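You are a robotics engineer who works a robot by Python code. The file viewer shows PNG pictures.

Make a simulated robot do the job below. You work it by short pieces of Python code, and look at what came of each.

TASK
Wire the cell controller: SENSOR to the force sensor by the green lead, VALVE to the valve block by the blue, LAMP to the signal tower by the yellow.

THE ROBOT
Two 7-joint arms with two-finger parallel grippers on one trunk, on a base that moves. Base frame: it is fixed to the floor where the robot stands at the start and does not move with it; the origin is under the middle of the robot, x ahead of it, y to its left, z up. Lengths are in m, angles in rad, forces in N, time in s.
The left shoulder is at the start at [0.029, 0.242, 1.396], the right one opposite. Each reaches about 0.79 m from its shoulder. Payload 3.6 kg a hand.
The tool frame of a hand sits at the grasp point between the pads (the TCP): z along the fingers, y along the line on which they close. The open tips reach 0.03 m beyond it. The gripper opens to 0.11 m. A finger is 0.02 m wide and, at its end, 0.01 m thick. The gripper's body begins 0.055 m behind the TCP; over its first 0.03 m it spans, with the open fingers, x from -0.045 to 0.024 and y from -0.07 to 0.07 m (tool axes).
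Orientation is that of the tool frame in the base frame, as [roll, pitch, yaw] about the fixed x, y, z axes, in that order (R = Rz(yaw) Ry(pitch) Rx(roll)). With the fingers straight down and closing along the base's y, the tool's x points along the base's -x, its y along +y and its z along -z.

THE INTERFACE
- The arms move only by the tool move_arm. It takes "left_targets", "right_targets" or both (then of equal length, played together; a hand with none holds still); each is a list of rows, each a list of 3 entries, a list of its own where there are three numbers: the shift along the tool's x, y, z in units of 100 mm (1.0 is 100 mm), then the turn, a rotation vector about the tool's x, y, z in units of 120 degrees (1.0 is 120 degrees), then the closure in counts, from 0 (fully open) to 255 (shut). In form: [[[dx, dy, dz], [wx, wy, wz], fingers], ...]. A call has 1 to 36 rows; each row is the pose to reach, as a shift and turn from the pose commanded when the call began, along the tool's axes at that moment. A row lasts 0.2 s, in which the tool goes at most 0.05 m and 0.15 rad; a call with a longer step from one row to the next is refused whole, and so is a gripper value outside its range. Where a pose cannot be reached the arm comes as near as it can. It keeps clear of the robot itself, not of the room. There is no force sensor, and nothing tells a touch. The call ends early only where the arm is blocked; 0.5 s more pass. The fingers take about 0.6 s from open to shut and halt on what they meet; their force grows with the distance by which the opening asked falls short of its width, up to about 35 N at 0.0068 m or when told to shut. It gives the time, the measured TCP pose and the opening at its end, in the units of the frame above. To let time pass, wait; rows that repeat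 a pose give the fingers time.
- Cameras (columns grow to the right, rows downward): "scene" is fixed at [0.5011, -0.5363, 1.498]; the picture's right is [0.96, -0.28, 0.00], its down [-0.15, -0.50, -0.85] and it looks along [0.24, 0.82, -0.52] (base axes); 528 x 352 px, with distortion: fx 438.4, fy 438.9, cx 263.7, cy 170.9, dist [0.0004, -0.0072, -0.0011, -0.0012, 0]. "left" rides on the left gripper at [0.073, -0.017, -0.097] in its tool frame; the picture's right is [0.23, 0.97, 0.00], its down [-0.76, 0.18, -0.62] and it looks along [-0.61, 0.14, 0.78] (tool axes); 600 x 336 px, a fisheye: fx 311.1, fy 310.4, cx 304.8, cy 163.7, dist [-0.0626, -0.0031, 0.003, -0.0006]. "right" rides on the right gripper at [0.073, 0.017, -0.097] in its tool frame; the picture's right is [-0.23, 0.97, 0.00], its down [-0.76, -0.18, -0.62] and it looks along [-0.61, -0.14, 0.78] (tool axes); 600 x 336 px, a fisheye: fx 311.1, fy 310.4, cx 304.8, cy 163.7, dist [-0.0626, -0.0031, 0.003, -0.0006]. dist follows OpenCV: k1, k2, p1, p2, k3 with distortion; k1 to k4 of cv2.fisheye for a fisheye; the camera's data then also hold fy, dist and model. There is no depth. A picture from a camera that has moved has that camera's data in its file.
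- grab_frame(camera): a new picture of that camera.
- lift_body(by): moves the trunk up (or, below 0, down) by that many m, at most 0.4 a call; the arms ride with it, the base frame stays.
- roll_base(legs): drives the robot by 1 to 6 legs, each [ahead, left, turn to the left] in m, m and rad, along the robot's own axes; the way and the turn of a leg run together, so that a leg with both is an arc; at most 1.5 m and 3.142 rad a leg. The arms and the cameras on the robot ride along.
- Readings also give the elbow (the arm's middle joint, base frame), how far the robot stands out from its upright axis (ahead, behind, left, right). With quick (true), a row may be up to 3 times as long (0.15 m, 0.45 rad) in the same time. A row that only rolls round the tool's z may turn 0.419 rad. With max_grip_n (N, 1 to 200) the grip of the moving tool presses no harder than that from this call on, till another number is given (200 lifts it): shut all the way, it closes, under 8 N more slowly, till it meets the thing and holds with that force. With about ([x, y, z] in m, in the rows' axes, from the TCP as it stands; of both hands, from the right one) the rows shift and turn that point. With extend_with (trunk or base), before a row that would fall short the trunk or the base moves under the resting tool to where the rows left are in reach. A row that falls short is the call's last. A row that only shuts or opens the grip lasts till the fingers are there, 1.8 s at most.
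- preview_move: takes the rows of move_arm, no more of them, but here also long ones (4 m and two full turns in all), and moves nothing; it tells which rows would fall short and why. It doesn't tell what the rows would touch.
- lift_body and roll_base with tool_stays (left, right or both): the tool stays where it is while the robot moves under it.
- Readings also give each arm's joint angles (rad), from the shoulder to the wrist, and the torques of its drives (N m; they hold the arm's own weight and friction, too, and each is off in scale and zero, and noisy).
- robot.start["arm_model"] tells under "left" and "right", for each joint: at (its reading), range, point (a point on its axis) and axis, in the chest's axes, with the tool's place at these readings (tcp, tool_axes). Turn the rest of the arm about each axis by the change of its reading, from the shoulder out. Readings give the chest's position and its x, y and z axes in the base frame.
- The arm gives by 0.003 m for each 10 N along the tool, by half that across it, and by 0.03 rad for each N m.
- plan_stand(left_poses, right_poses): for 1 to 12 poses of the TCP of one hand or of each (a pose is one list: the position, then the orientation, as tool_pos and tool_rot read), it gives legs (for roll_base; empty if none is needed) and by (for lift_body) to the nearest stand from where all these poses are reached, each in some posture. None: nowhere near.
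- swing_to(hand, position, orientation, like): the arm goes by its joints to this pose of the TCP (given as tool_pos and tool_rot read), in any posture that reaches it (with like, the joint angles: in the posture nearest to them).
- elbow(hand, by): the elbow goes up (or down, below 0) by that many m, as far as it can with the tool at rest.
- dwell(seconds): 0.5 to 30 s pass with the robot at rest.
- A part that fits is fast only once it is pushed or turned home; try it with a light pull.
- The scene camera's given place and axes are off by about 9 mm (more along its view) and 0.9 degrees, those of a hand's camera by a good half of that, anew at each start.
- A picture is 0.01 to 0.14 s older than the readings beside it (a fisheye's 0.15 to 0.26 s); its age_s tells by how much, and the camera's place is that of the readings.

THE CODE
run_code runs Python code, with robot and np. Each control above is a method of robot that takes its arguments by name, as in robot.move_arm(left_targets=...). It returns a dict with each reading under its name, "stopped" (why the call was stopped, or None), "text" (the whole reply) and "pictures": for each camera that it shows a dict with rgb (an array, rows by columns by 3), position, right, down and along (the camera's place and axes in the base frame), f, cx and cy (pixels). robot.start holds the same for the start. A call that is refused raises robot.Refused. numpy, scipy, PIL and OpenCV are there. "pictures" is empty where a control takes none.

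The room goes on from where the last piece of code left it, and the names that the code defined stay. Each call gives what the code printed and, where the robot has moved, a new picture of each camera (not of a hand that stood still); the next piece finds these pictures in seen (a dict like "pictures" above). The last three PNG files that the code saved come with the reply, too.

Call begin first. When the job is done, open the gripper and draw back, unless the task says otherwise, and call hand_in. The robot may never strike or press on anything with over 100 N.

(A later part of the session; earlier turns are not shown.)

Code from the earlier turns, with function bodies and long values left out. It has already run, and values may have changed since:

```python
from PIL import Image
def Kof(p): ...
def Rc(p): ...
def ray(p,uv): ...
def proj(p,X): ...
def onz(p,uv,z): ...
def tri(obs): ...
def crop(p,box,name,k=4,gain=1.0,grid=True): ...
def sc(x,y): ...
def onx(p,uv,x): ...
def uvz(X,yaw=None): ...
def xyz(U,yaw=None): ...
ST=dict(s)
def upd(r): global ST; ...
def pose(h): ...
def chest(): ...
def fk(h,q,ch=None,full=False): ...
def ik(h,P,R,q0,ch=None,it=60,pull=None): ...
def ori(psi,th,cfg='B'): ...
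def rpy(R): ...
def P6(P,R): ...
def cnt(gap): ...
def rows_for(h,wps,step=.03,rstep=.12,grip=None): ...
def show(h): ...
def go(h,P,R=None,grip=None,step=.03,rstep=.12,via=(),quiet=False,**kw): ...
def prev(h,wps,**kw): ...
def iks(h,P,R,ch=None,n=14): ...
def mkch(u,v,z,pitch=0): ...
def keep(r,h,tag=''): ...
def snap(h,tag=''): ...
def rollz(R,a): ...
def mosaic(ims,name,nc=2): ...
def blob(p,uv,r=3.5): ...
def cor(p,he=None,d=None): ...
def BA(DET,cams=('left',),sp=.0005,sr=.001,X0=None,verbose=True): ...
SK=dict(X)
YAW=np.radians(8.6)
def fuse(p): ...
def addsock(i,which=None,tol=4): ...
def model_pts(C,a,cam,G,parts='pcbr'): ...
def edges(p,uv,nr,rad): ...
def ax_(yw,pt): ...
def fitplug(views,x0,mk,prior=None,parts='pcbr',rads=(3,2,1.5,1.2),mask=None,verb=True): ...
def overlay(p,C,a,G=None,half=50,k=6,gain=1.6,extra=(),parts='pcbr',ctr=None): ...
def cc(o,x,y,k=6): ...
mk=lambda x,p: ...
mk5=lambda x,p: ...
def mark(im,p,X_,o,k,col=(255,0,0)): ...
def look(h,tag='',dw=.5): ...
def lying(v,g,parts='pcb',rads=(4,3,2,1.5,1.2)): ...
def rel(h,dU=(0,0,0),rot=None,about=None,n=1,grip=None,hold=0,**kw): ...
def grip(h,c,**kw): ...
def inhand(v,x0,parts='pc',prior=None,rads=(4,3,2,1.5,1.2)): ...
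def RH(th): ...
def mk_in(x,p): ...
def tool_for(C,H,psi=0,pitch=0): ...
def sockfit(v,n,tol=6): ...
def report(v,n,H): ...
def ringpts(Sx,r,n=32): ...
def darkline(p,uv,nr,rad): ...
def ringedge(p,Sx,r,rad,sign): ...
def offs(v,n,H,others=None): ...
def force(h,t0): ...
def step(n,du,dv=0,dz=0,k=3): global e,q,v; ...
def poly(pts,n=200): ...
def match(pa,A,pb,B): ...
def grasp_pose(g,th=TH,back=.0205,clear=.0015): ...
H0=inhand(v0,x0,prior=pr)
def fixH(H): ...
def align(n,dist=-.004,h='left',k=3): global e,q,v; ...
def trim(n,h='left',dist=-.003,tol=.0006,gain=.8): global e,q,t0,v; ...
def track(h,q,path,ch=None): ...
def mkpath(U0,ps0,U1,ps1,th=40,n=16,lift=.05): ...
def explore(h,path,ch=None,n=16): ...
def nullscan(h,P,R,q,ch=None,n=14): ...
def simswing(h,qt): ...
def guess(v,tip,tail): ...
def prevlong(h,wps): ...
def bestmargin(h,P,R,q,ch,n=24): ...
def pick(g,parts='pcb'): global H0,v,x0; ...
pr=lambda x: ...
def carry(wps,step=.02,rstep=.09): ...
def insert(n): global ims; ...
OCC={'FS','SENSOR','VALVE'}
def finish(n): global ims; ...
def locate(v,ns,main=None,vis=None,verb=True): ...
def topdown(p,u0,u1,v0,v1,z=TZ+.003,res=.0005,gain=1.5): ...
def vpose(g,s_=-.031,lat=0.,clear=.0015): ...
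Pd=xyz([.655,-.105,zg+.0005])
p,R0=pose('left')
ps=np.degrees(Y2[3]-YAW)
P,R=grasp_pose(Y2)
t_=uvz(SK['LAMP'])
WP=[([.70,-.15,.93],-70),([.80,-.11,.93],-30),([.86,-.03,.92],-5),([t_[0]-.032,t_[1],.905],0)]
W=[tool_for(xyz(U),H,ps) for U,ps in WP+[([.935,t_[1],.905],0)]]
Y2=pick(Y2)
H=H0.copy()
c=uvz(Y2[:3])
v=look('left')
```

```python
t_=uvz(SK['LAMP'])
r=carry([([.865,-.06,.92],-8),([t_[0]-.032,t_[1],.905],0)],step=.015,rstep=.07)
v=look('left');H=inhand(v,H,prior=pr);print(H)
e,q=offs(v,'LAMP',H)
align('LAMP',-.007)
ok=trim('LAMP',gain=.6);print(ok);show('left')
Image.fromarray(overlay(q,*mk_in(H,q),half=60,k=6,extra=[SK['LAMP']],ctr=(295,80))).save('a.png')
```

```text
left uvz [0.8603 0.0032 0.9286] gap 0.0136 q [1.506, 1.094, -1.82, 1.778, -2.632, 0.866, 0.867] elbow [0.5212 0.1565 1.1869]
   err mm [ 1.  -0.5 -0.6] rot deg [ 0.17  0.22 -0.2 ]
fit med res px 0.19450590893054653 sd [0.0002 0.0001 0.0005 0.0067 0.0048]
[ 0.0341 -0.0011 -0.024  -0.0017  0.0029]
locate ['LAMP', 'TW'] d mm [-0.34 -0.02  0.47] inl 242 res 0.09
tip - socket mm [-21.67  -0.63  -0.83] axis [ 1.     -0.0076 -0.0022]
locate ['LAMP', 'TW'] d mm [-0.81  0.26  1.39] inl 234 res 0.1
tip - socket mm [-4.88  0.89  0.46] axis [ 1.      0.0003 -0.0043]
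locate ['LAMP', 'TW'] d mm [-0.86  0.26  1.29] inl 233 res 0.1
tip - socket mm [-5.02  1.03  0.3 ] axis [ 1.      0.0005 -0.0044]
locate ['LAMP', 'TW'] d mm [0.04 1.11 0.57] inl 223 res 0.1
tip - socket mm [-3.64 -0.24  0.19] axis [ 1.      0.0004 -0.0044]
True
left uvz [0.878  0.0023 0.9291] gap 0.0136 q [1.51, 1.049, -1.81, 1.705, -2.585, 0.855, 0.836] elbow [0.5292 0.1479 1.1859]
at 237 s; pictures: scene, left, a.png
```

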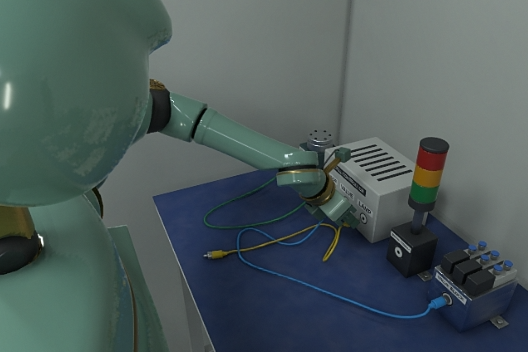

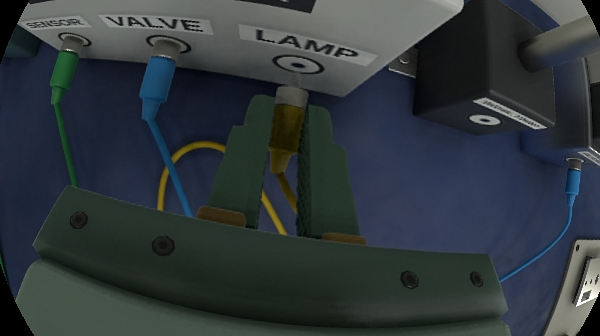

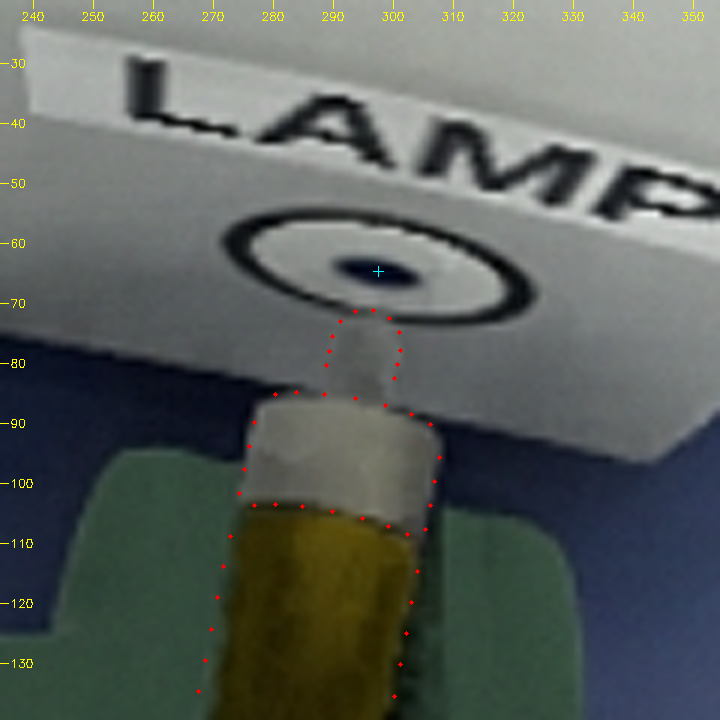

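```python
OCC.add('LAMP')
insert('LAMP');show('left')
```

```text
locate ['TW'] d mm [-0.47  0.64  0.43] inl 202 res 0.1
tip - socket mm [ 2.97  0.05 -0.3 ] axis [ 0.9999 -0.0026 -0.0098]
force (array([1.9, 2.2, 3.5]), array([ 2.42,  1.11,  1.51, -1.1 , -0.87, -0.15,  0.02])) gap 0.0136
locate ['TW'] d mm [0.   0.25 0.37] inl 202 res 0.1
tip - socket mm [ 5.37  0.03 -0.38] axis [ 0.9999  0.0016 -0.0145]
force (array([ 8.3, -0. ,  3.4]), array([ 4.48, -1.01,  3.07, -1.17, -1.45, -0.73,  0.  ])) gap 0.0136
locate ['TW'] d mm [-0.98 -0.2   0.39] inl 188 res 0.11
tip - socket mm [ 9.67 -0.02 -0.4 ] axis [ 0.9999  0.0021 -0.0129]
force (array([8.2, 0. , 3.1]), array([ 4.18, -0.97,  2.99, -1.17, -1.34, -0.7 ,  0.01])) gap 0.0136
locate ['TW'] d mm [-0.19 -0.25  0.47] inl 175 res 0.11
tip - socket mm [10.02 -0.01 -0.41] axis [ 0.9998  0.0028 -0.0173]
force (array([12. , -0.6,  3.5]), array([ 5.64, -1.8 ,  3.99, -1.46, -1.84, -1.04, -0.02])) gap 0.0136
left uvz [0.8921 0.0038 0.9292] gap 0.0136 q [1.513, 1.004, -1.803, 1.628, -2.517, 0.846, 0.782] elbow [0.5441 0.1382 1.1843]
at 242 s; pictures: scene, left, a.png
```

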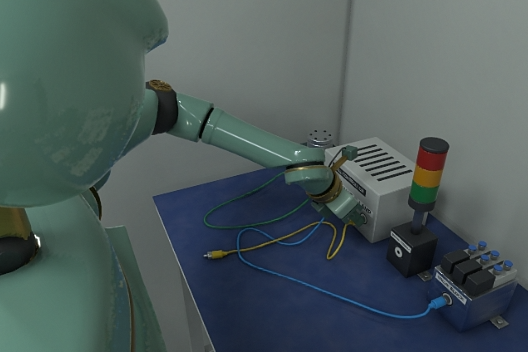

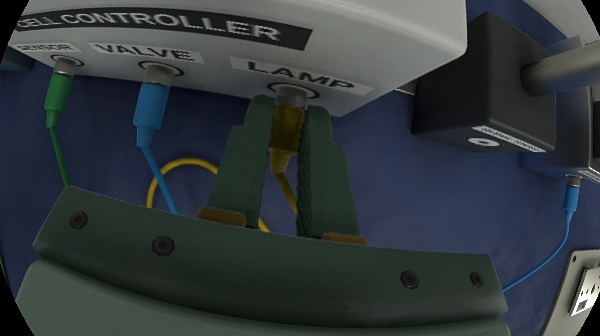

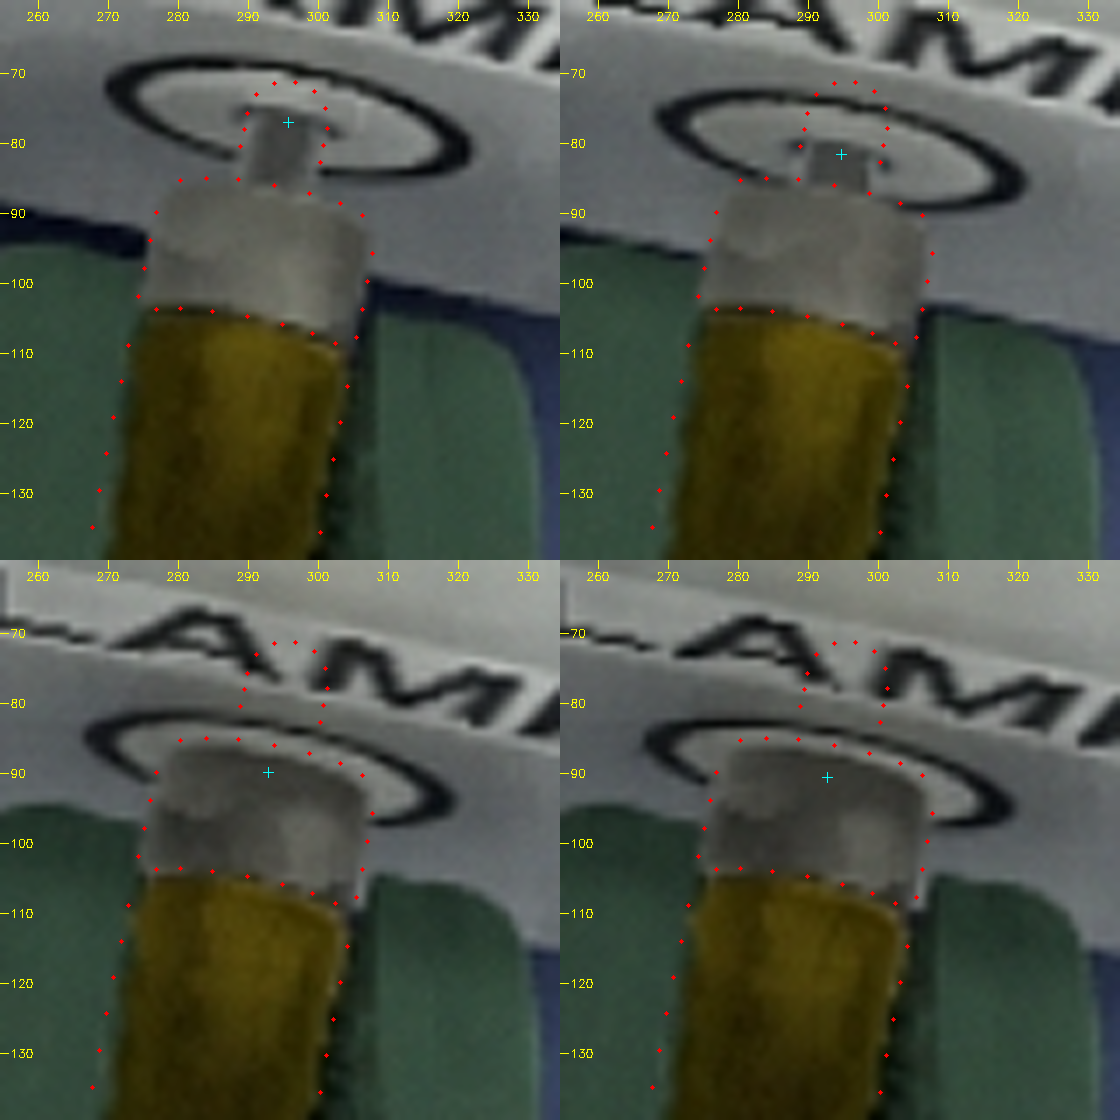

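```python
step('LAMP',.0015);rel('left',[-.0015,0,0])
finish('LAMP')
Y1=np.array([*xyz([.5932,.0747,.8672]),YAW+np.radians(164.7),0])
P,R=vpose(Y1,s_=-.020)
wps=[(xyz([.76,.02,1.02]),ori(-10,25)),(P+[0,0,.09],R)]
prevlong('left',wps)
r=go('left',*wps[-1],via=wps[:-1],grip=cnt(.06))
v=look('left');crop(v,(50,0,550,336),'b.png',2,1.5)
crop(snap('scene'),(190,150,440,350),'c.png',5,1.4);
```

```text
locate ['TW'] d mm [-0.74  0.01  1.02] inl 173 res 0.1
tip - socket mm [10.06 -0.02 -0.49] axis [ 0.9998  0.0022 -0.0191]
force (array([13.8,  0.3,  4.7]), array([ 6.72, -1.44,  4.81, -2.05, -2.32, -1.23, -0.01])) gap 0.0136
locate ['TW'] d mm [-0.85 -0.27  0.4 ] inl 187 res 0.11
tip - socket mm [10.09 -0.01 -0.45] axis [ 1.      0.0007 -0.0078]
force (array([2.1, 0.6, 2.3]), array([ 1.95,  0.1 ,  1.18, -0.55, -0.4 , -0.19, -0.01])) gap 0.0136
locate ['TW'] d mm [-1.18  0.59 -0.18] inl 192 res 0.1
tip - socket mm [10.08 -0.02 -0.36] axis [ 1.     -0.0011 -0.0009]
force (array([-5.6,  1.1,  1.7]), array([-0.67,  1.3 , -0.83,  0.4 ,  0.49,  0.34,  0.01])) gap 0.0136
gap 0.0317
every row is in reach
left uvz [0.6156 0.0713 0.9828] gap 0.0596 q [1.737, 1.651, -1.801, 2.229, -2.206, 1.71, -0.222] elbow [0.3549 0.2004 1.214 ]
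   err mm [2.8 0.8 1.3] rot deg [-0.24 -0.26  0.05]
at 252 s; pictures: scene, left, a.png, b.png, c.png
```

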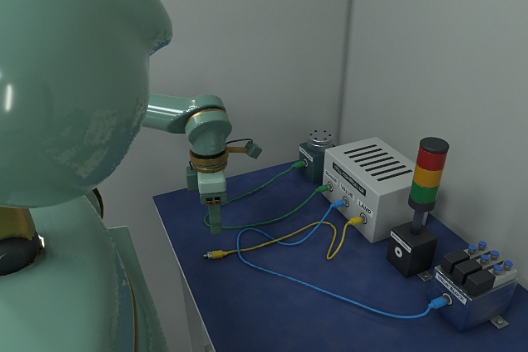

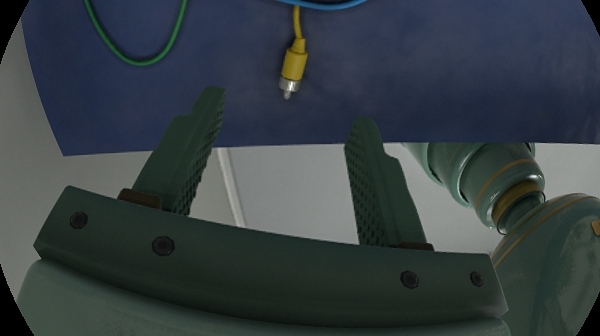

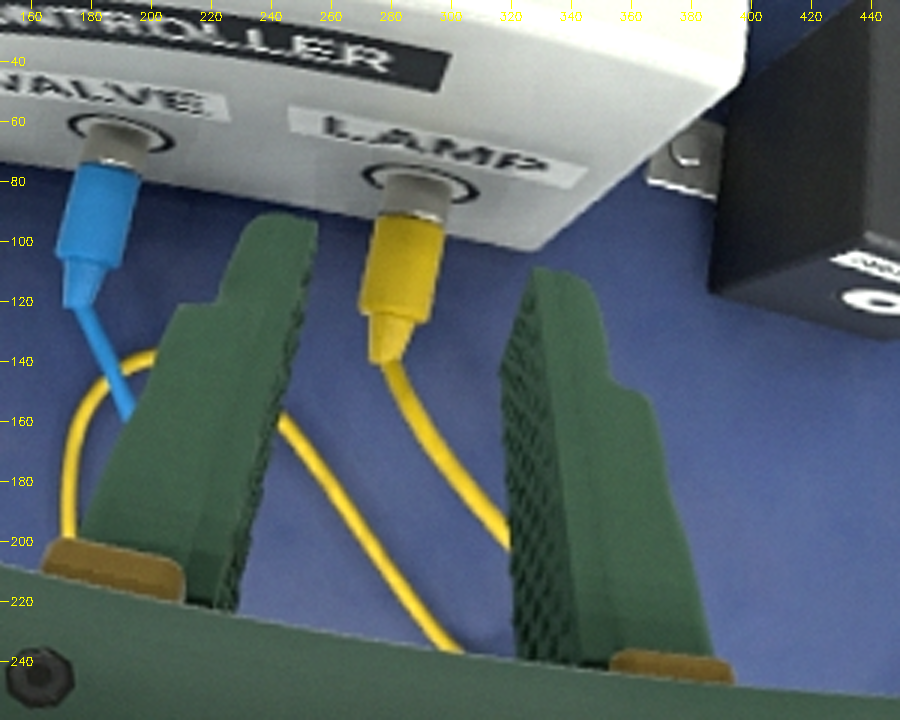

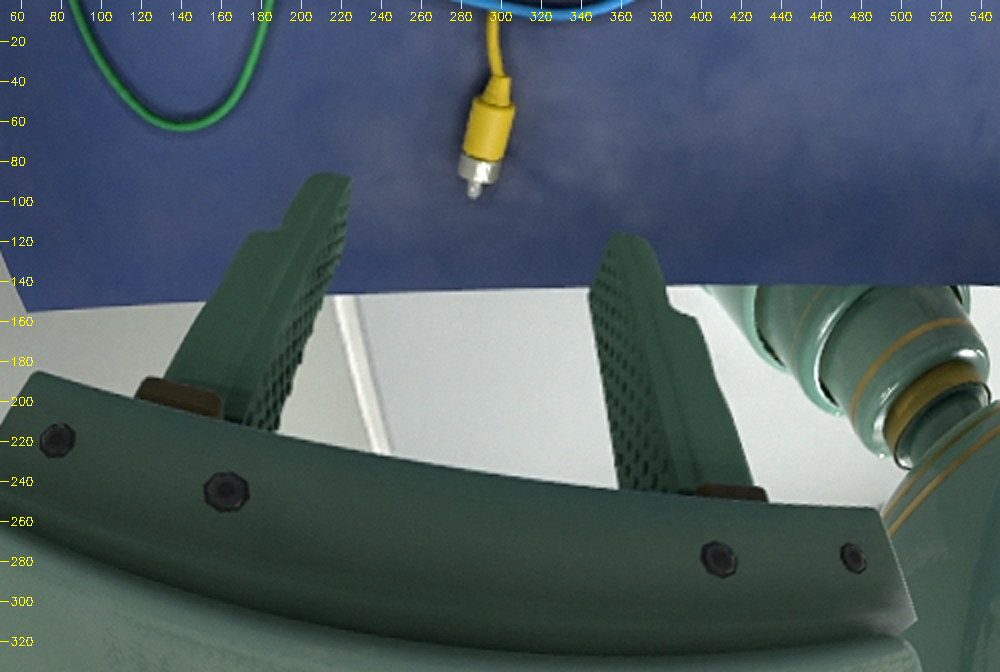

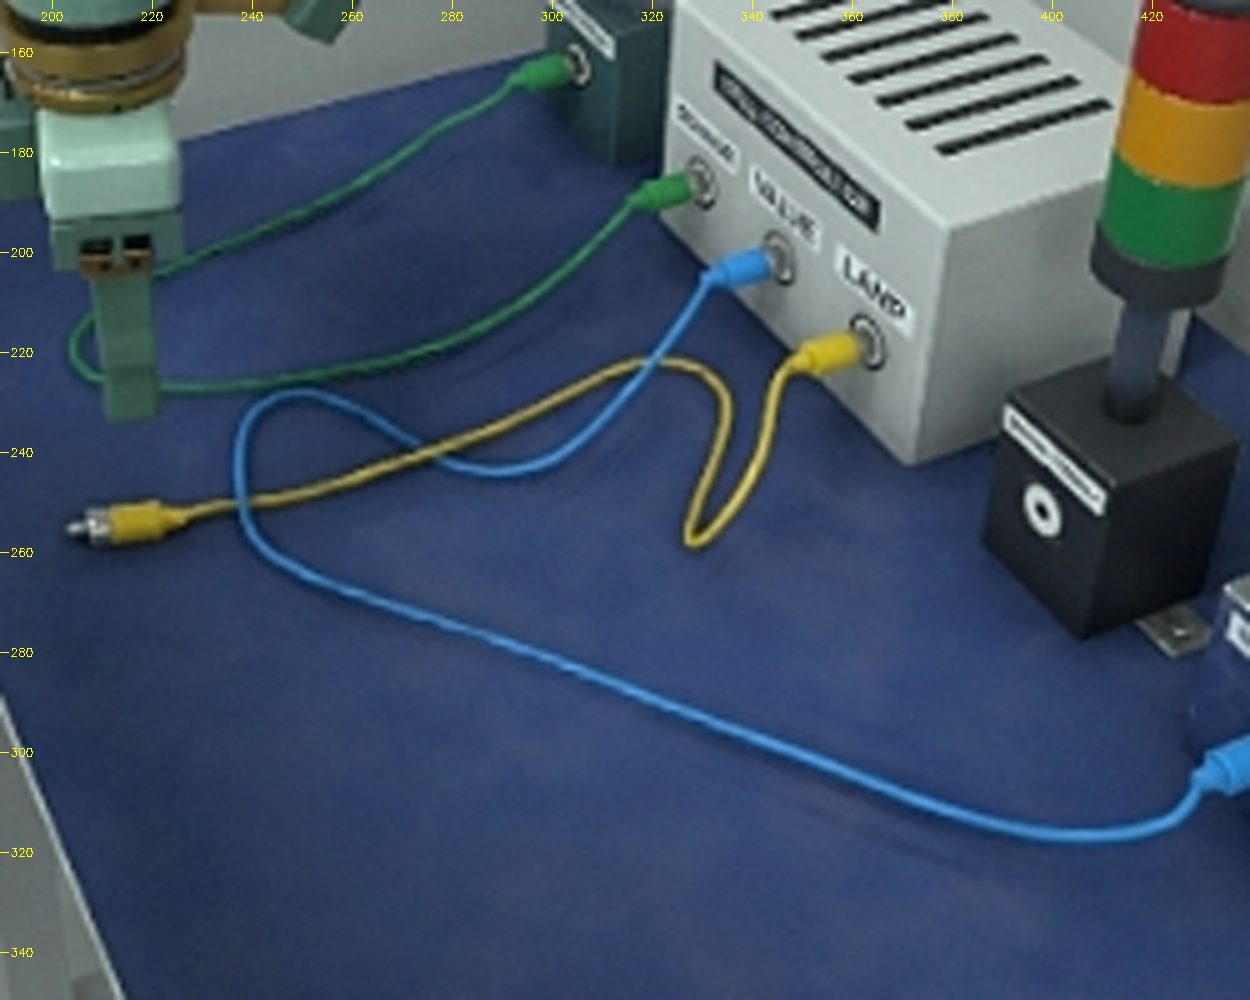

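```python
Y1=lying(v,Y1);P,R=vpose(Y1,s_=-.020)
r=go('left',P+[0,0,.02],R,grip=cnt(.032),step=.02)
v=look('left');Y1=lying(v,Y1);P,R=vpose(Y1,s_=-.020);d=uvz(P-pose('left')[0]);print(d*1000)
im1=overlay(v,Y1[:3],ax_(Y1[3],0),half=70,k=4)
rel('left',d,n=4)
v=look('left');d=uvz(P-pose('left')[0]);print(d*1000)
if abs(d[2])>.001: rel('left',[0,0,d[2]*.7])
grip('left',255)
v=look('left');zg=pose('left')[0][2];print(zg)
mosaic([im1,overlay(v,Y1[:3],ax_(Y1[3],0),half=70,k=4)],'a.png')
p,R=pose('left')
Pd=xyz([.625,-.085,zg+.0005]);Rd=ori(-95,0,'A')
wps=[(p+[0,0,.012],R),(xyz([.595,.02,zg+.012]),ori(-145,0,'A')),(Pd+[0,0,.010],Rd)]
prevlong('left',wps)
assert .012<ST['left_finger_gap']<.016
r=go('left',*wps[-1],via=wps[:-1],step=.012,rstep=.09)
v=look('left')
crop(snap('scene'),(190,150,440,350),'c.png',5,1.4);
```

```text
fit med res px 0.18660233725829678 sd [0.0001 0.0001 0.0057]
plug [0.5935 0.074  0.8672] 164.9667059960169
left uvz [0.6111 0.0694 0.9082] gap 0.0315 q [1.583, 1.576, -1.92, 2.166, -2.248, 1.424, -0.049] elbow [0.3796 0.1987 1.2119]
   err mm [-2.  -0.4 -3.3] rot deg [ 0.23  0.2  -0.1 ]
fit med res px 0.1873086099537148 sd [0.0001 0.0001 0.0039]
plug [0.593  0.0741 0.8672] 165.20387655264025
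[  1.5463   1.031  -17.318 ]
[ 1.99    0.3617 -1.9056]
gap 0.0136
0.892470883586637
every row is in reach
left uvz [ 0.6231 -0.0858  0.9029] gap 0.0136 q [1.45, 1.148, -1.819, 2.318, -2.424, 1.552, 2.241] elbow [0.5038 0.1615 1.1785]
   err mm [-1.9 -0.8 -0.1] rot deg [-0.23  0.02 -0.21]
at 263 s; pictures: scene, left, a.png, c.png
```

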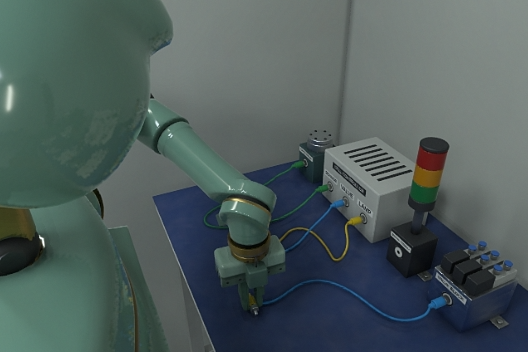

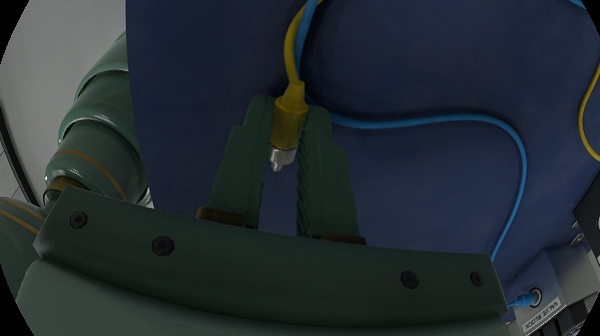

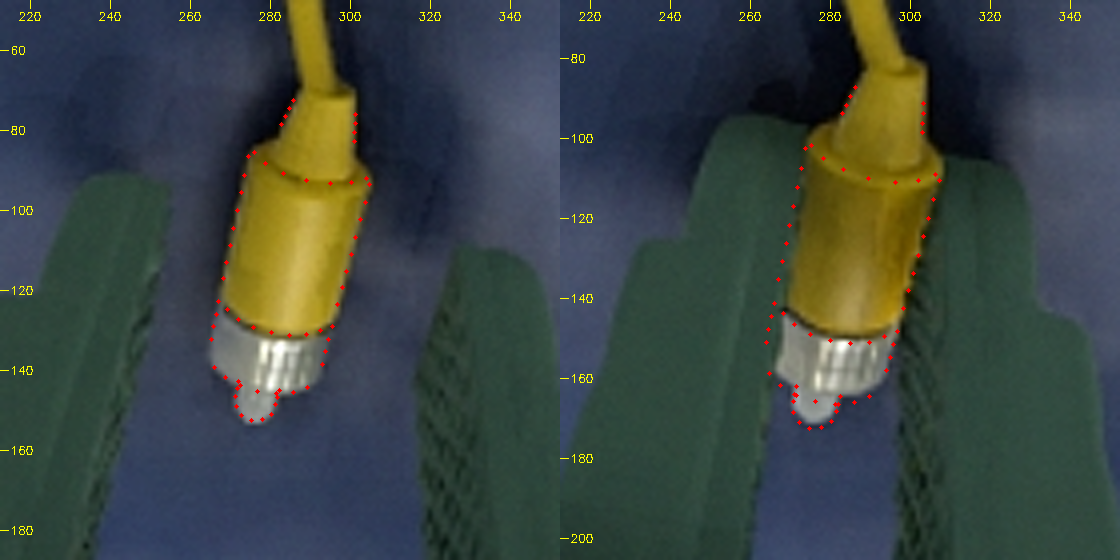

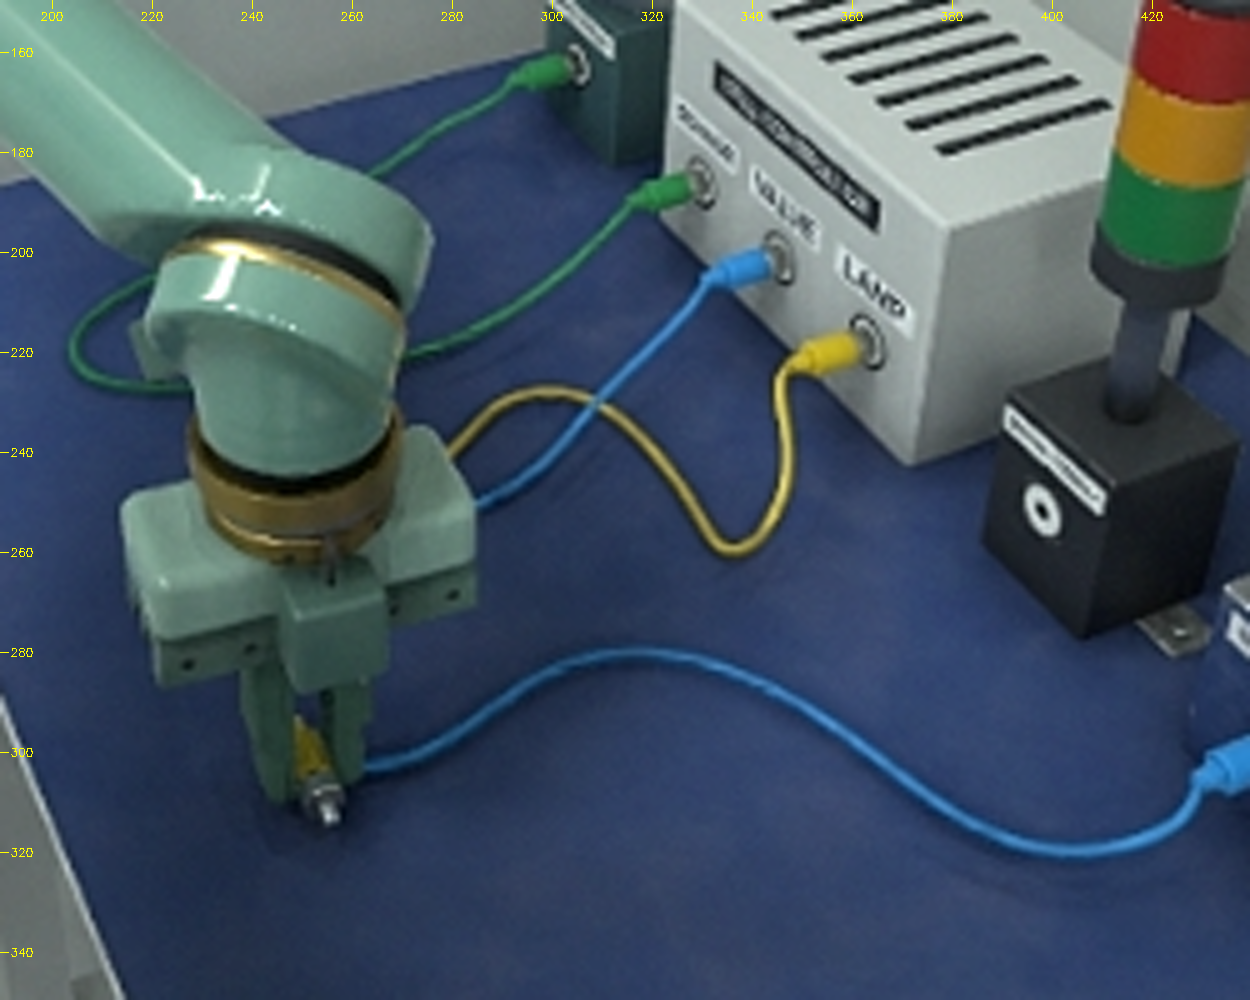

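```python
rel('left',[0,0,.03],n=4)
rel('left',[.02,-.055,0],n=6)
v=look('left');crop(v,(100,0,560,336),'a.png',2,1.6)
crop(snap('scene'),(190,150,440,350),'c.png',5,1.4);
```

```text
at 266 s; pictures: scene, left, a.png, c.png
```

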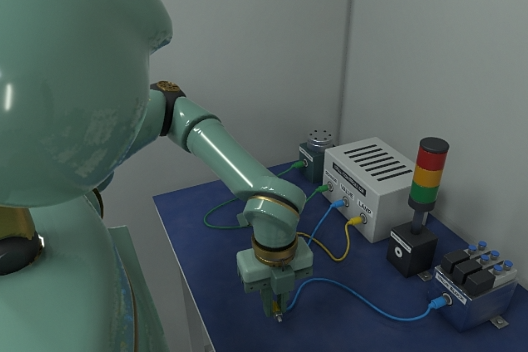

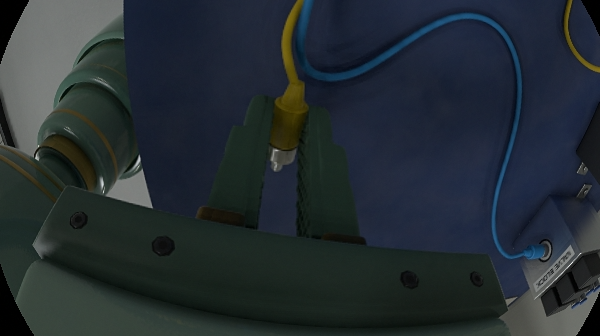

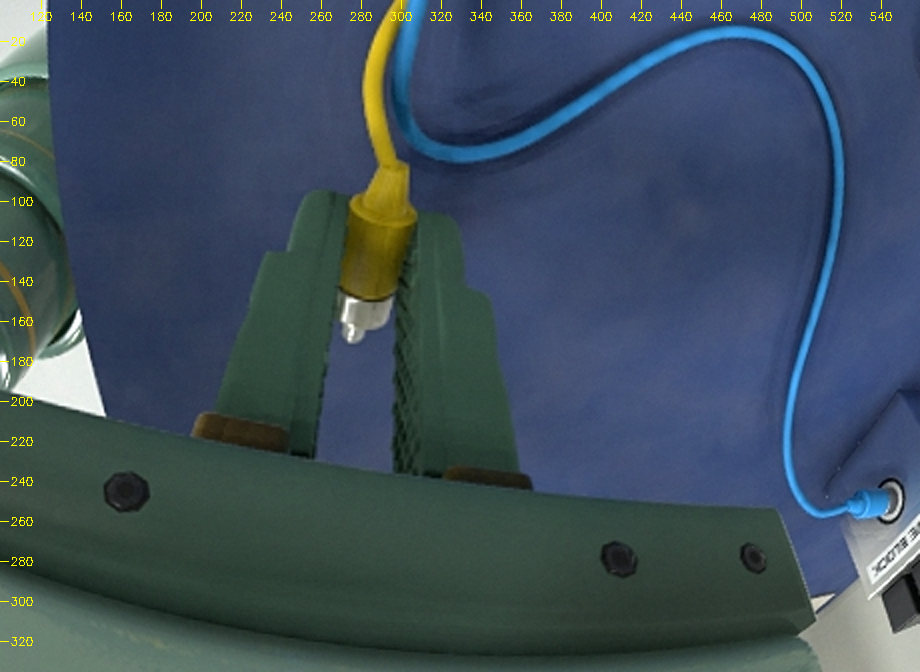

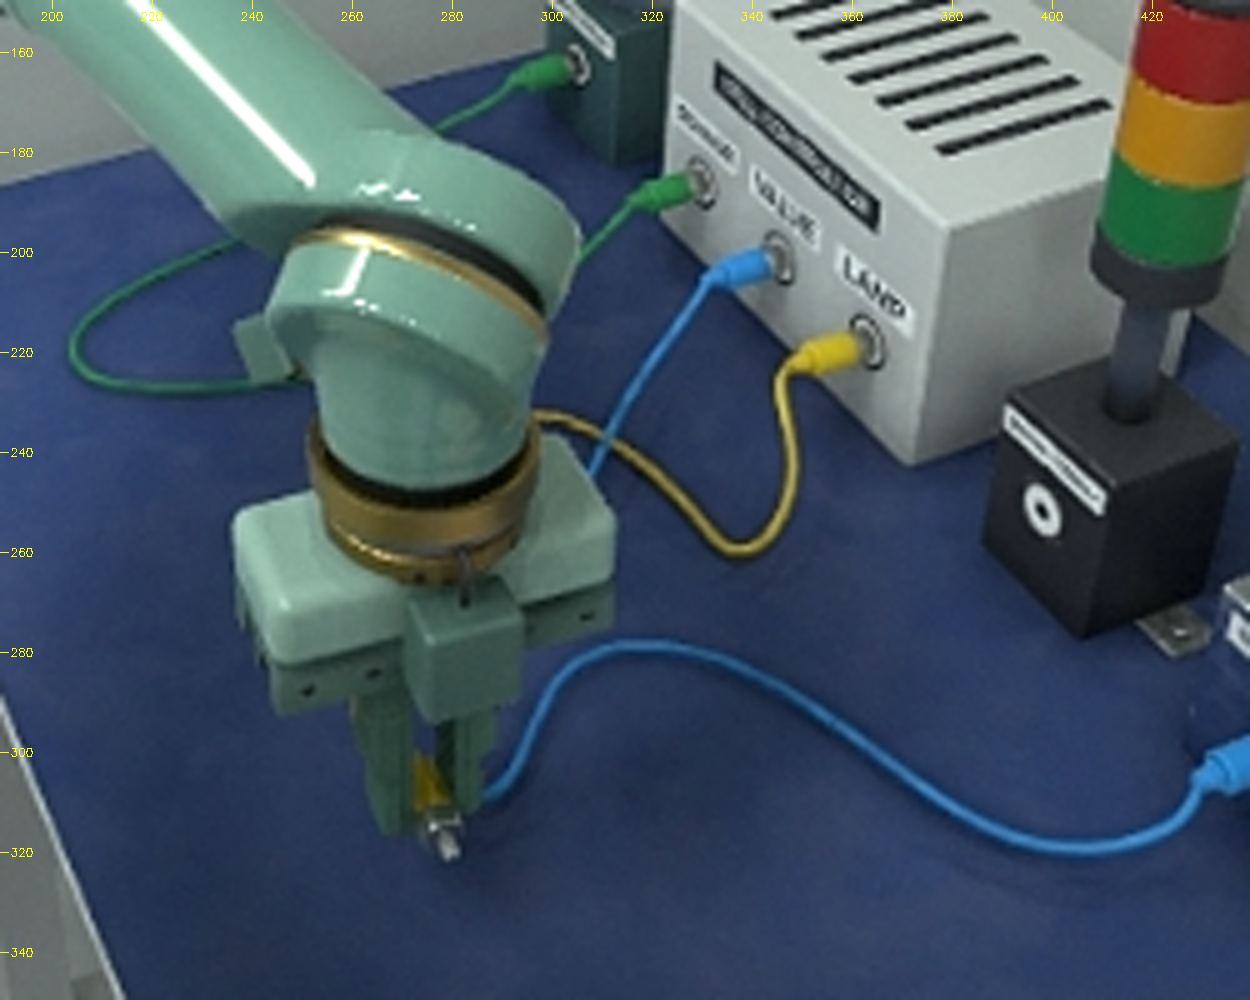

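```python
p,R=pose('left')
rel('left',[0,-.012,zg+.008-p[2]],n=5)
v=look('left');crop(v,(180,0,460,260),'a.png',4,1.8);show('left')
```

```text
left uvz [ 0.644  -0.1512  0.9   ] gap 0.0136 q [1.433, 0.899, -1.782, 2.234, -2.435, 1.614, 2.374] elbow [0.5638 0.1179 1.1621]
at 268 s; pictures: scene, left, a.png
```

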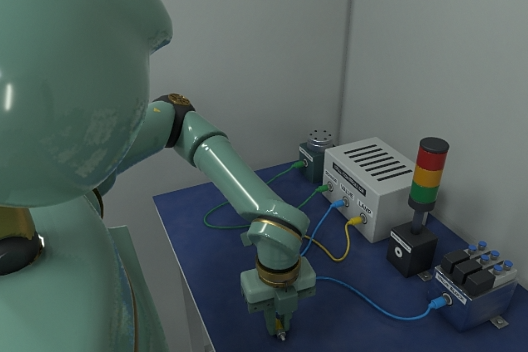

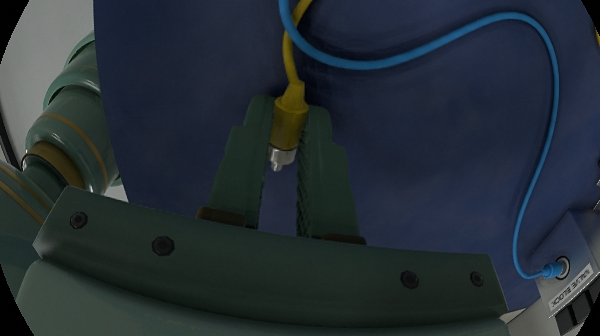

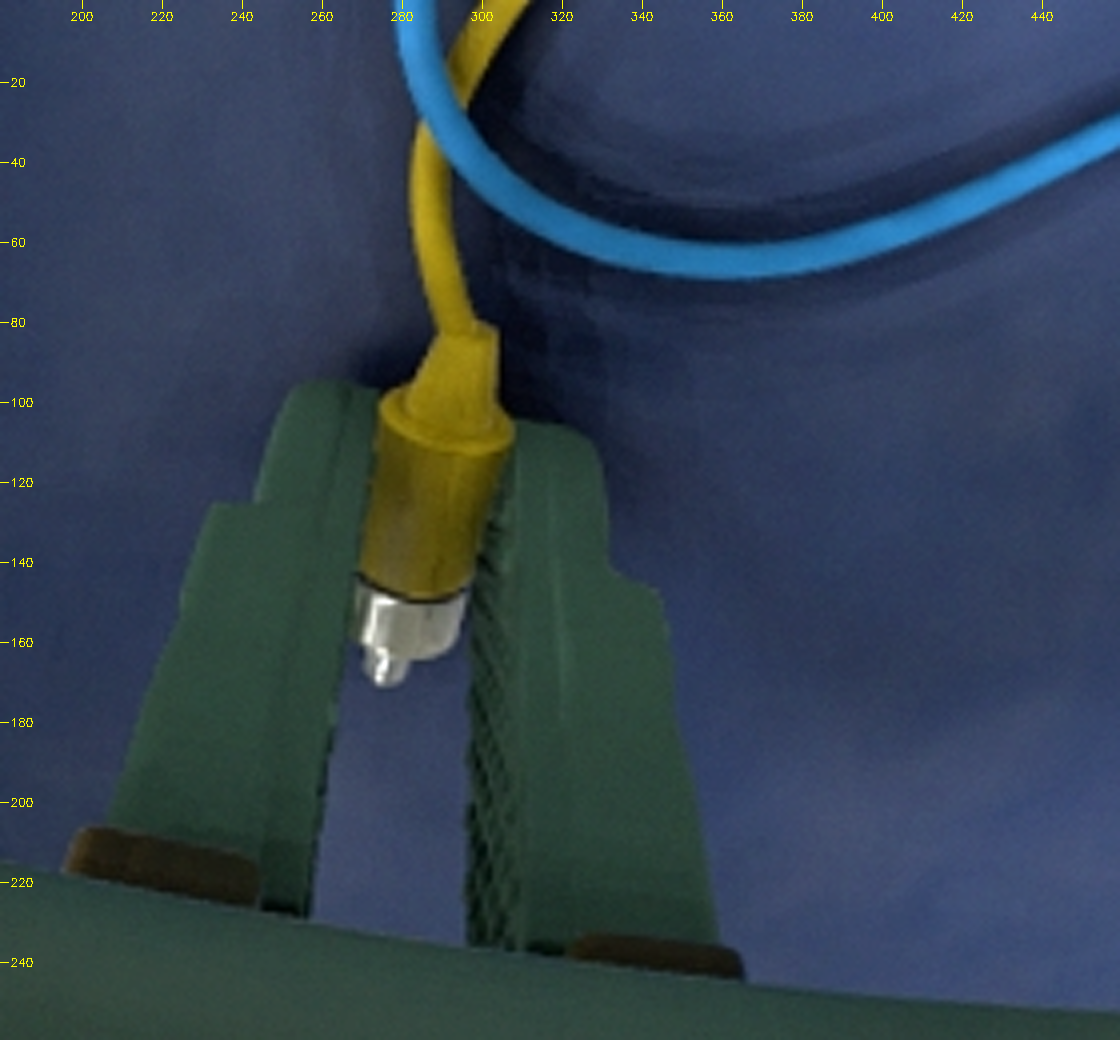

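```python
p,R=pose('left')
rel('left',[0,0,zg-p[2]],n=2)
grip('left',cnt(.019));upd(robot.dwell(seconds=.5))
grip('left',cnt(.036))
rel('left',[0,0,.06],n=4)
v=look('left');crop(v,(100,0,560,336),'a.png',2,1.6)
Y1=lying(v,np.r_[xyz([.642,-.170,.8672]),YAW+np.radians(-95),0],rads=(6,4,3,2,1.5))
Image.fromarray(overlay(v,Y1[:3],ax_(Y1[3],0),half=70,k=5)).save('b.png')
crop(snap('scene'),(190,150,440,350),'c.png',5,1.4);
```

```text
gap 0.0195
gap 0.0355
fit med res px 0.23119796424369732 sd [0.0001 0.0001 0.0055]
plug [ 0.6413 -0.1696  0.8672] -100.19994088114214
at 272 s; pictures: scene, left, a.png, b.png, c.png
```

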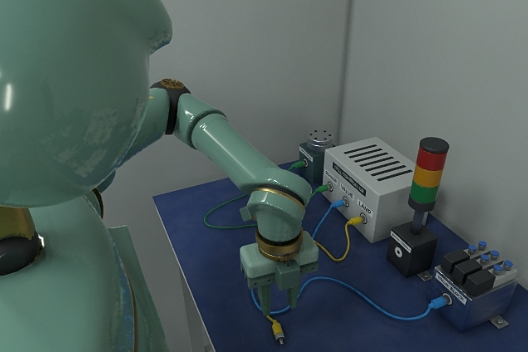

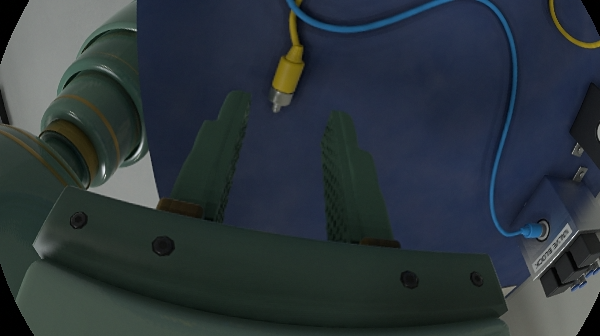

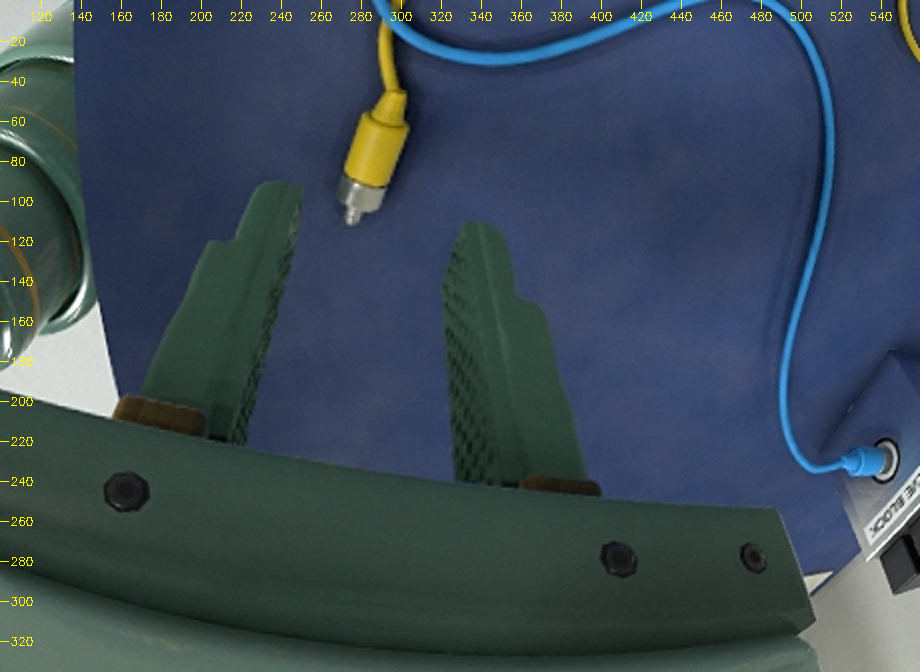

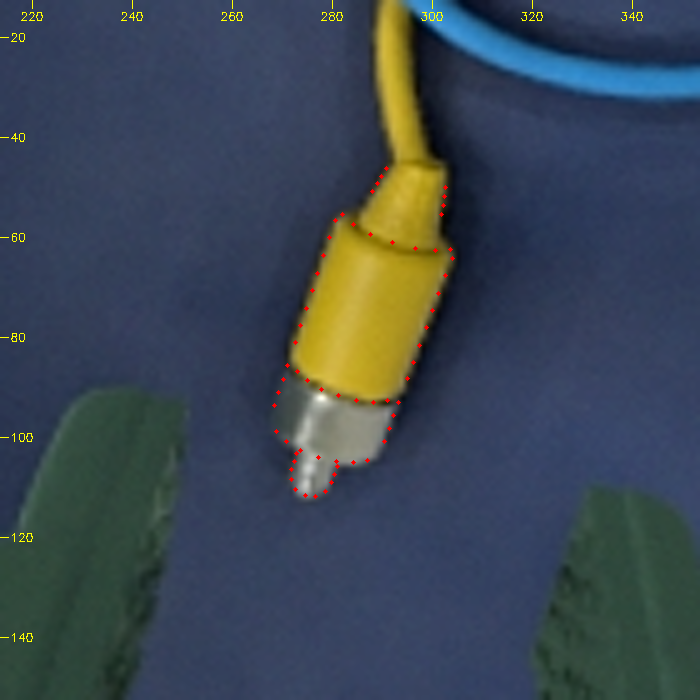

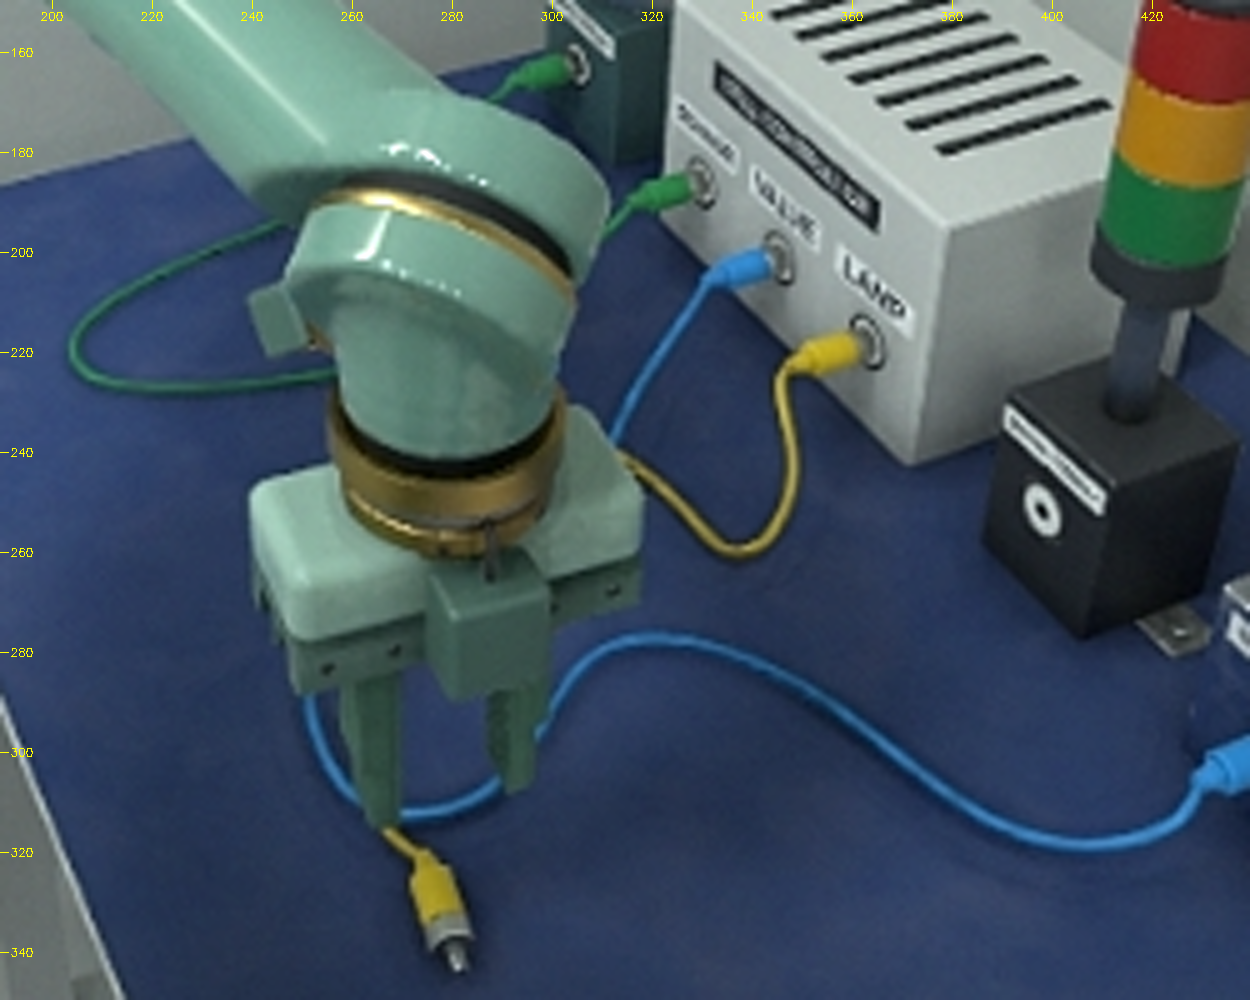

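```python
P,R=grasp_pose(Y1);p,R0=pose('left');ps=np.degrees(Y1[3]-YAW)
r=go('left',p+[0,0,.03],ori(ps+90,0),rstep=.14)
r=go('left',P+[0,0,.07],R,via=[(p+[0,0,.03],ori(ps+20,10))],rstep=.14,grip=cnt(.032))
v=look('left');Image.fromarray(topdown(v,.5,.95,-.32,.15)).save('b.png')
r=go('left',P+[0,0,.03],R)
v=look('left');Y1=lying(v,Y1);P,R=grasp_pose(Y1)
Image.fromarray(overlay(v,Y1[:3],ax_(Y1[3],0),half=70,k=5)).save('a.png')
t_=uvz(SK['TW'])
WP=[([.70,-.185,.925],-65),([.79,-.16,.925],-25),([.86,-.125,.915],-3),([t_[0]-.032,t_[1],.905],0)]
W=[tool_for(xyz(U),H,ps) for U,ps in WP+[([.935,t_[1],.905],0)]]
prevlong('left',[(P,R)]+W)
```

```text
left uvz [ 0.6454 -0.1542  0.9826] gap 0.0355 q [1.834, 0.89, -1.932, 2.323, -2.14, 1.588, 0.756] elbow [0.5719 0.119  1.2454]
   err mm [-0.6 -3.4 -0.4] rot deg [ 0.04  0.34 -0.18]
left uvz [ 0.6464 -0.1336  0.9623] gap 0.0318 q [1.723, 1.257, -2.012, 2.136, -1.361, 0.984, -1.484] elbow [0.4796 0.1775 1.2141]
   err mm [-1.9  3.6  1.4] rot deg [ 0.16 -0.51  0.3 ]
left uvz [ 0.6457 -0.1397  0.9204] gap 0.0318 q [1.611, 1.194, -2.026, 2.065, -1.342, 0.894, -1.525] elbow [0.4968 0.1691 1.1976]
   err mm [-2.6 -2.5 -0.5] rot deg [-0.22  0.16 -0.09]
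fit med res px 0.3019908006392815 sd [0.0001 0.0001 0.0055]
plug [ 0.6393 -0.1722  0.8672] -100.34523477316839
left hand would fall short: row 13 (row 13: joint 5 at its end (1 is at the shoulder); short by 0.005 m and 0.035 rad; another posture of the arm reaches the last pose; with extend_with the robot looks for a place from which the rows are in reach)
at 280 s; pictures: scene, left, b.png, a.png
```

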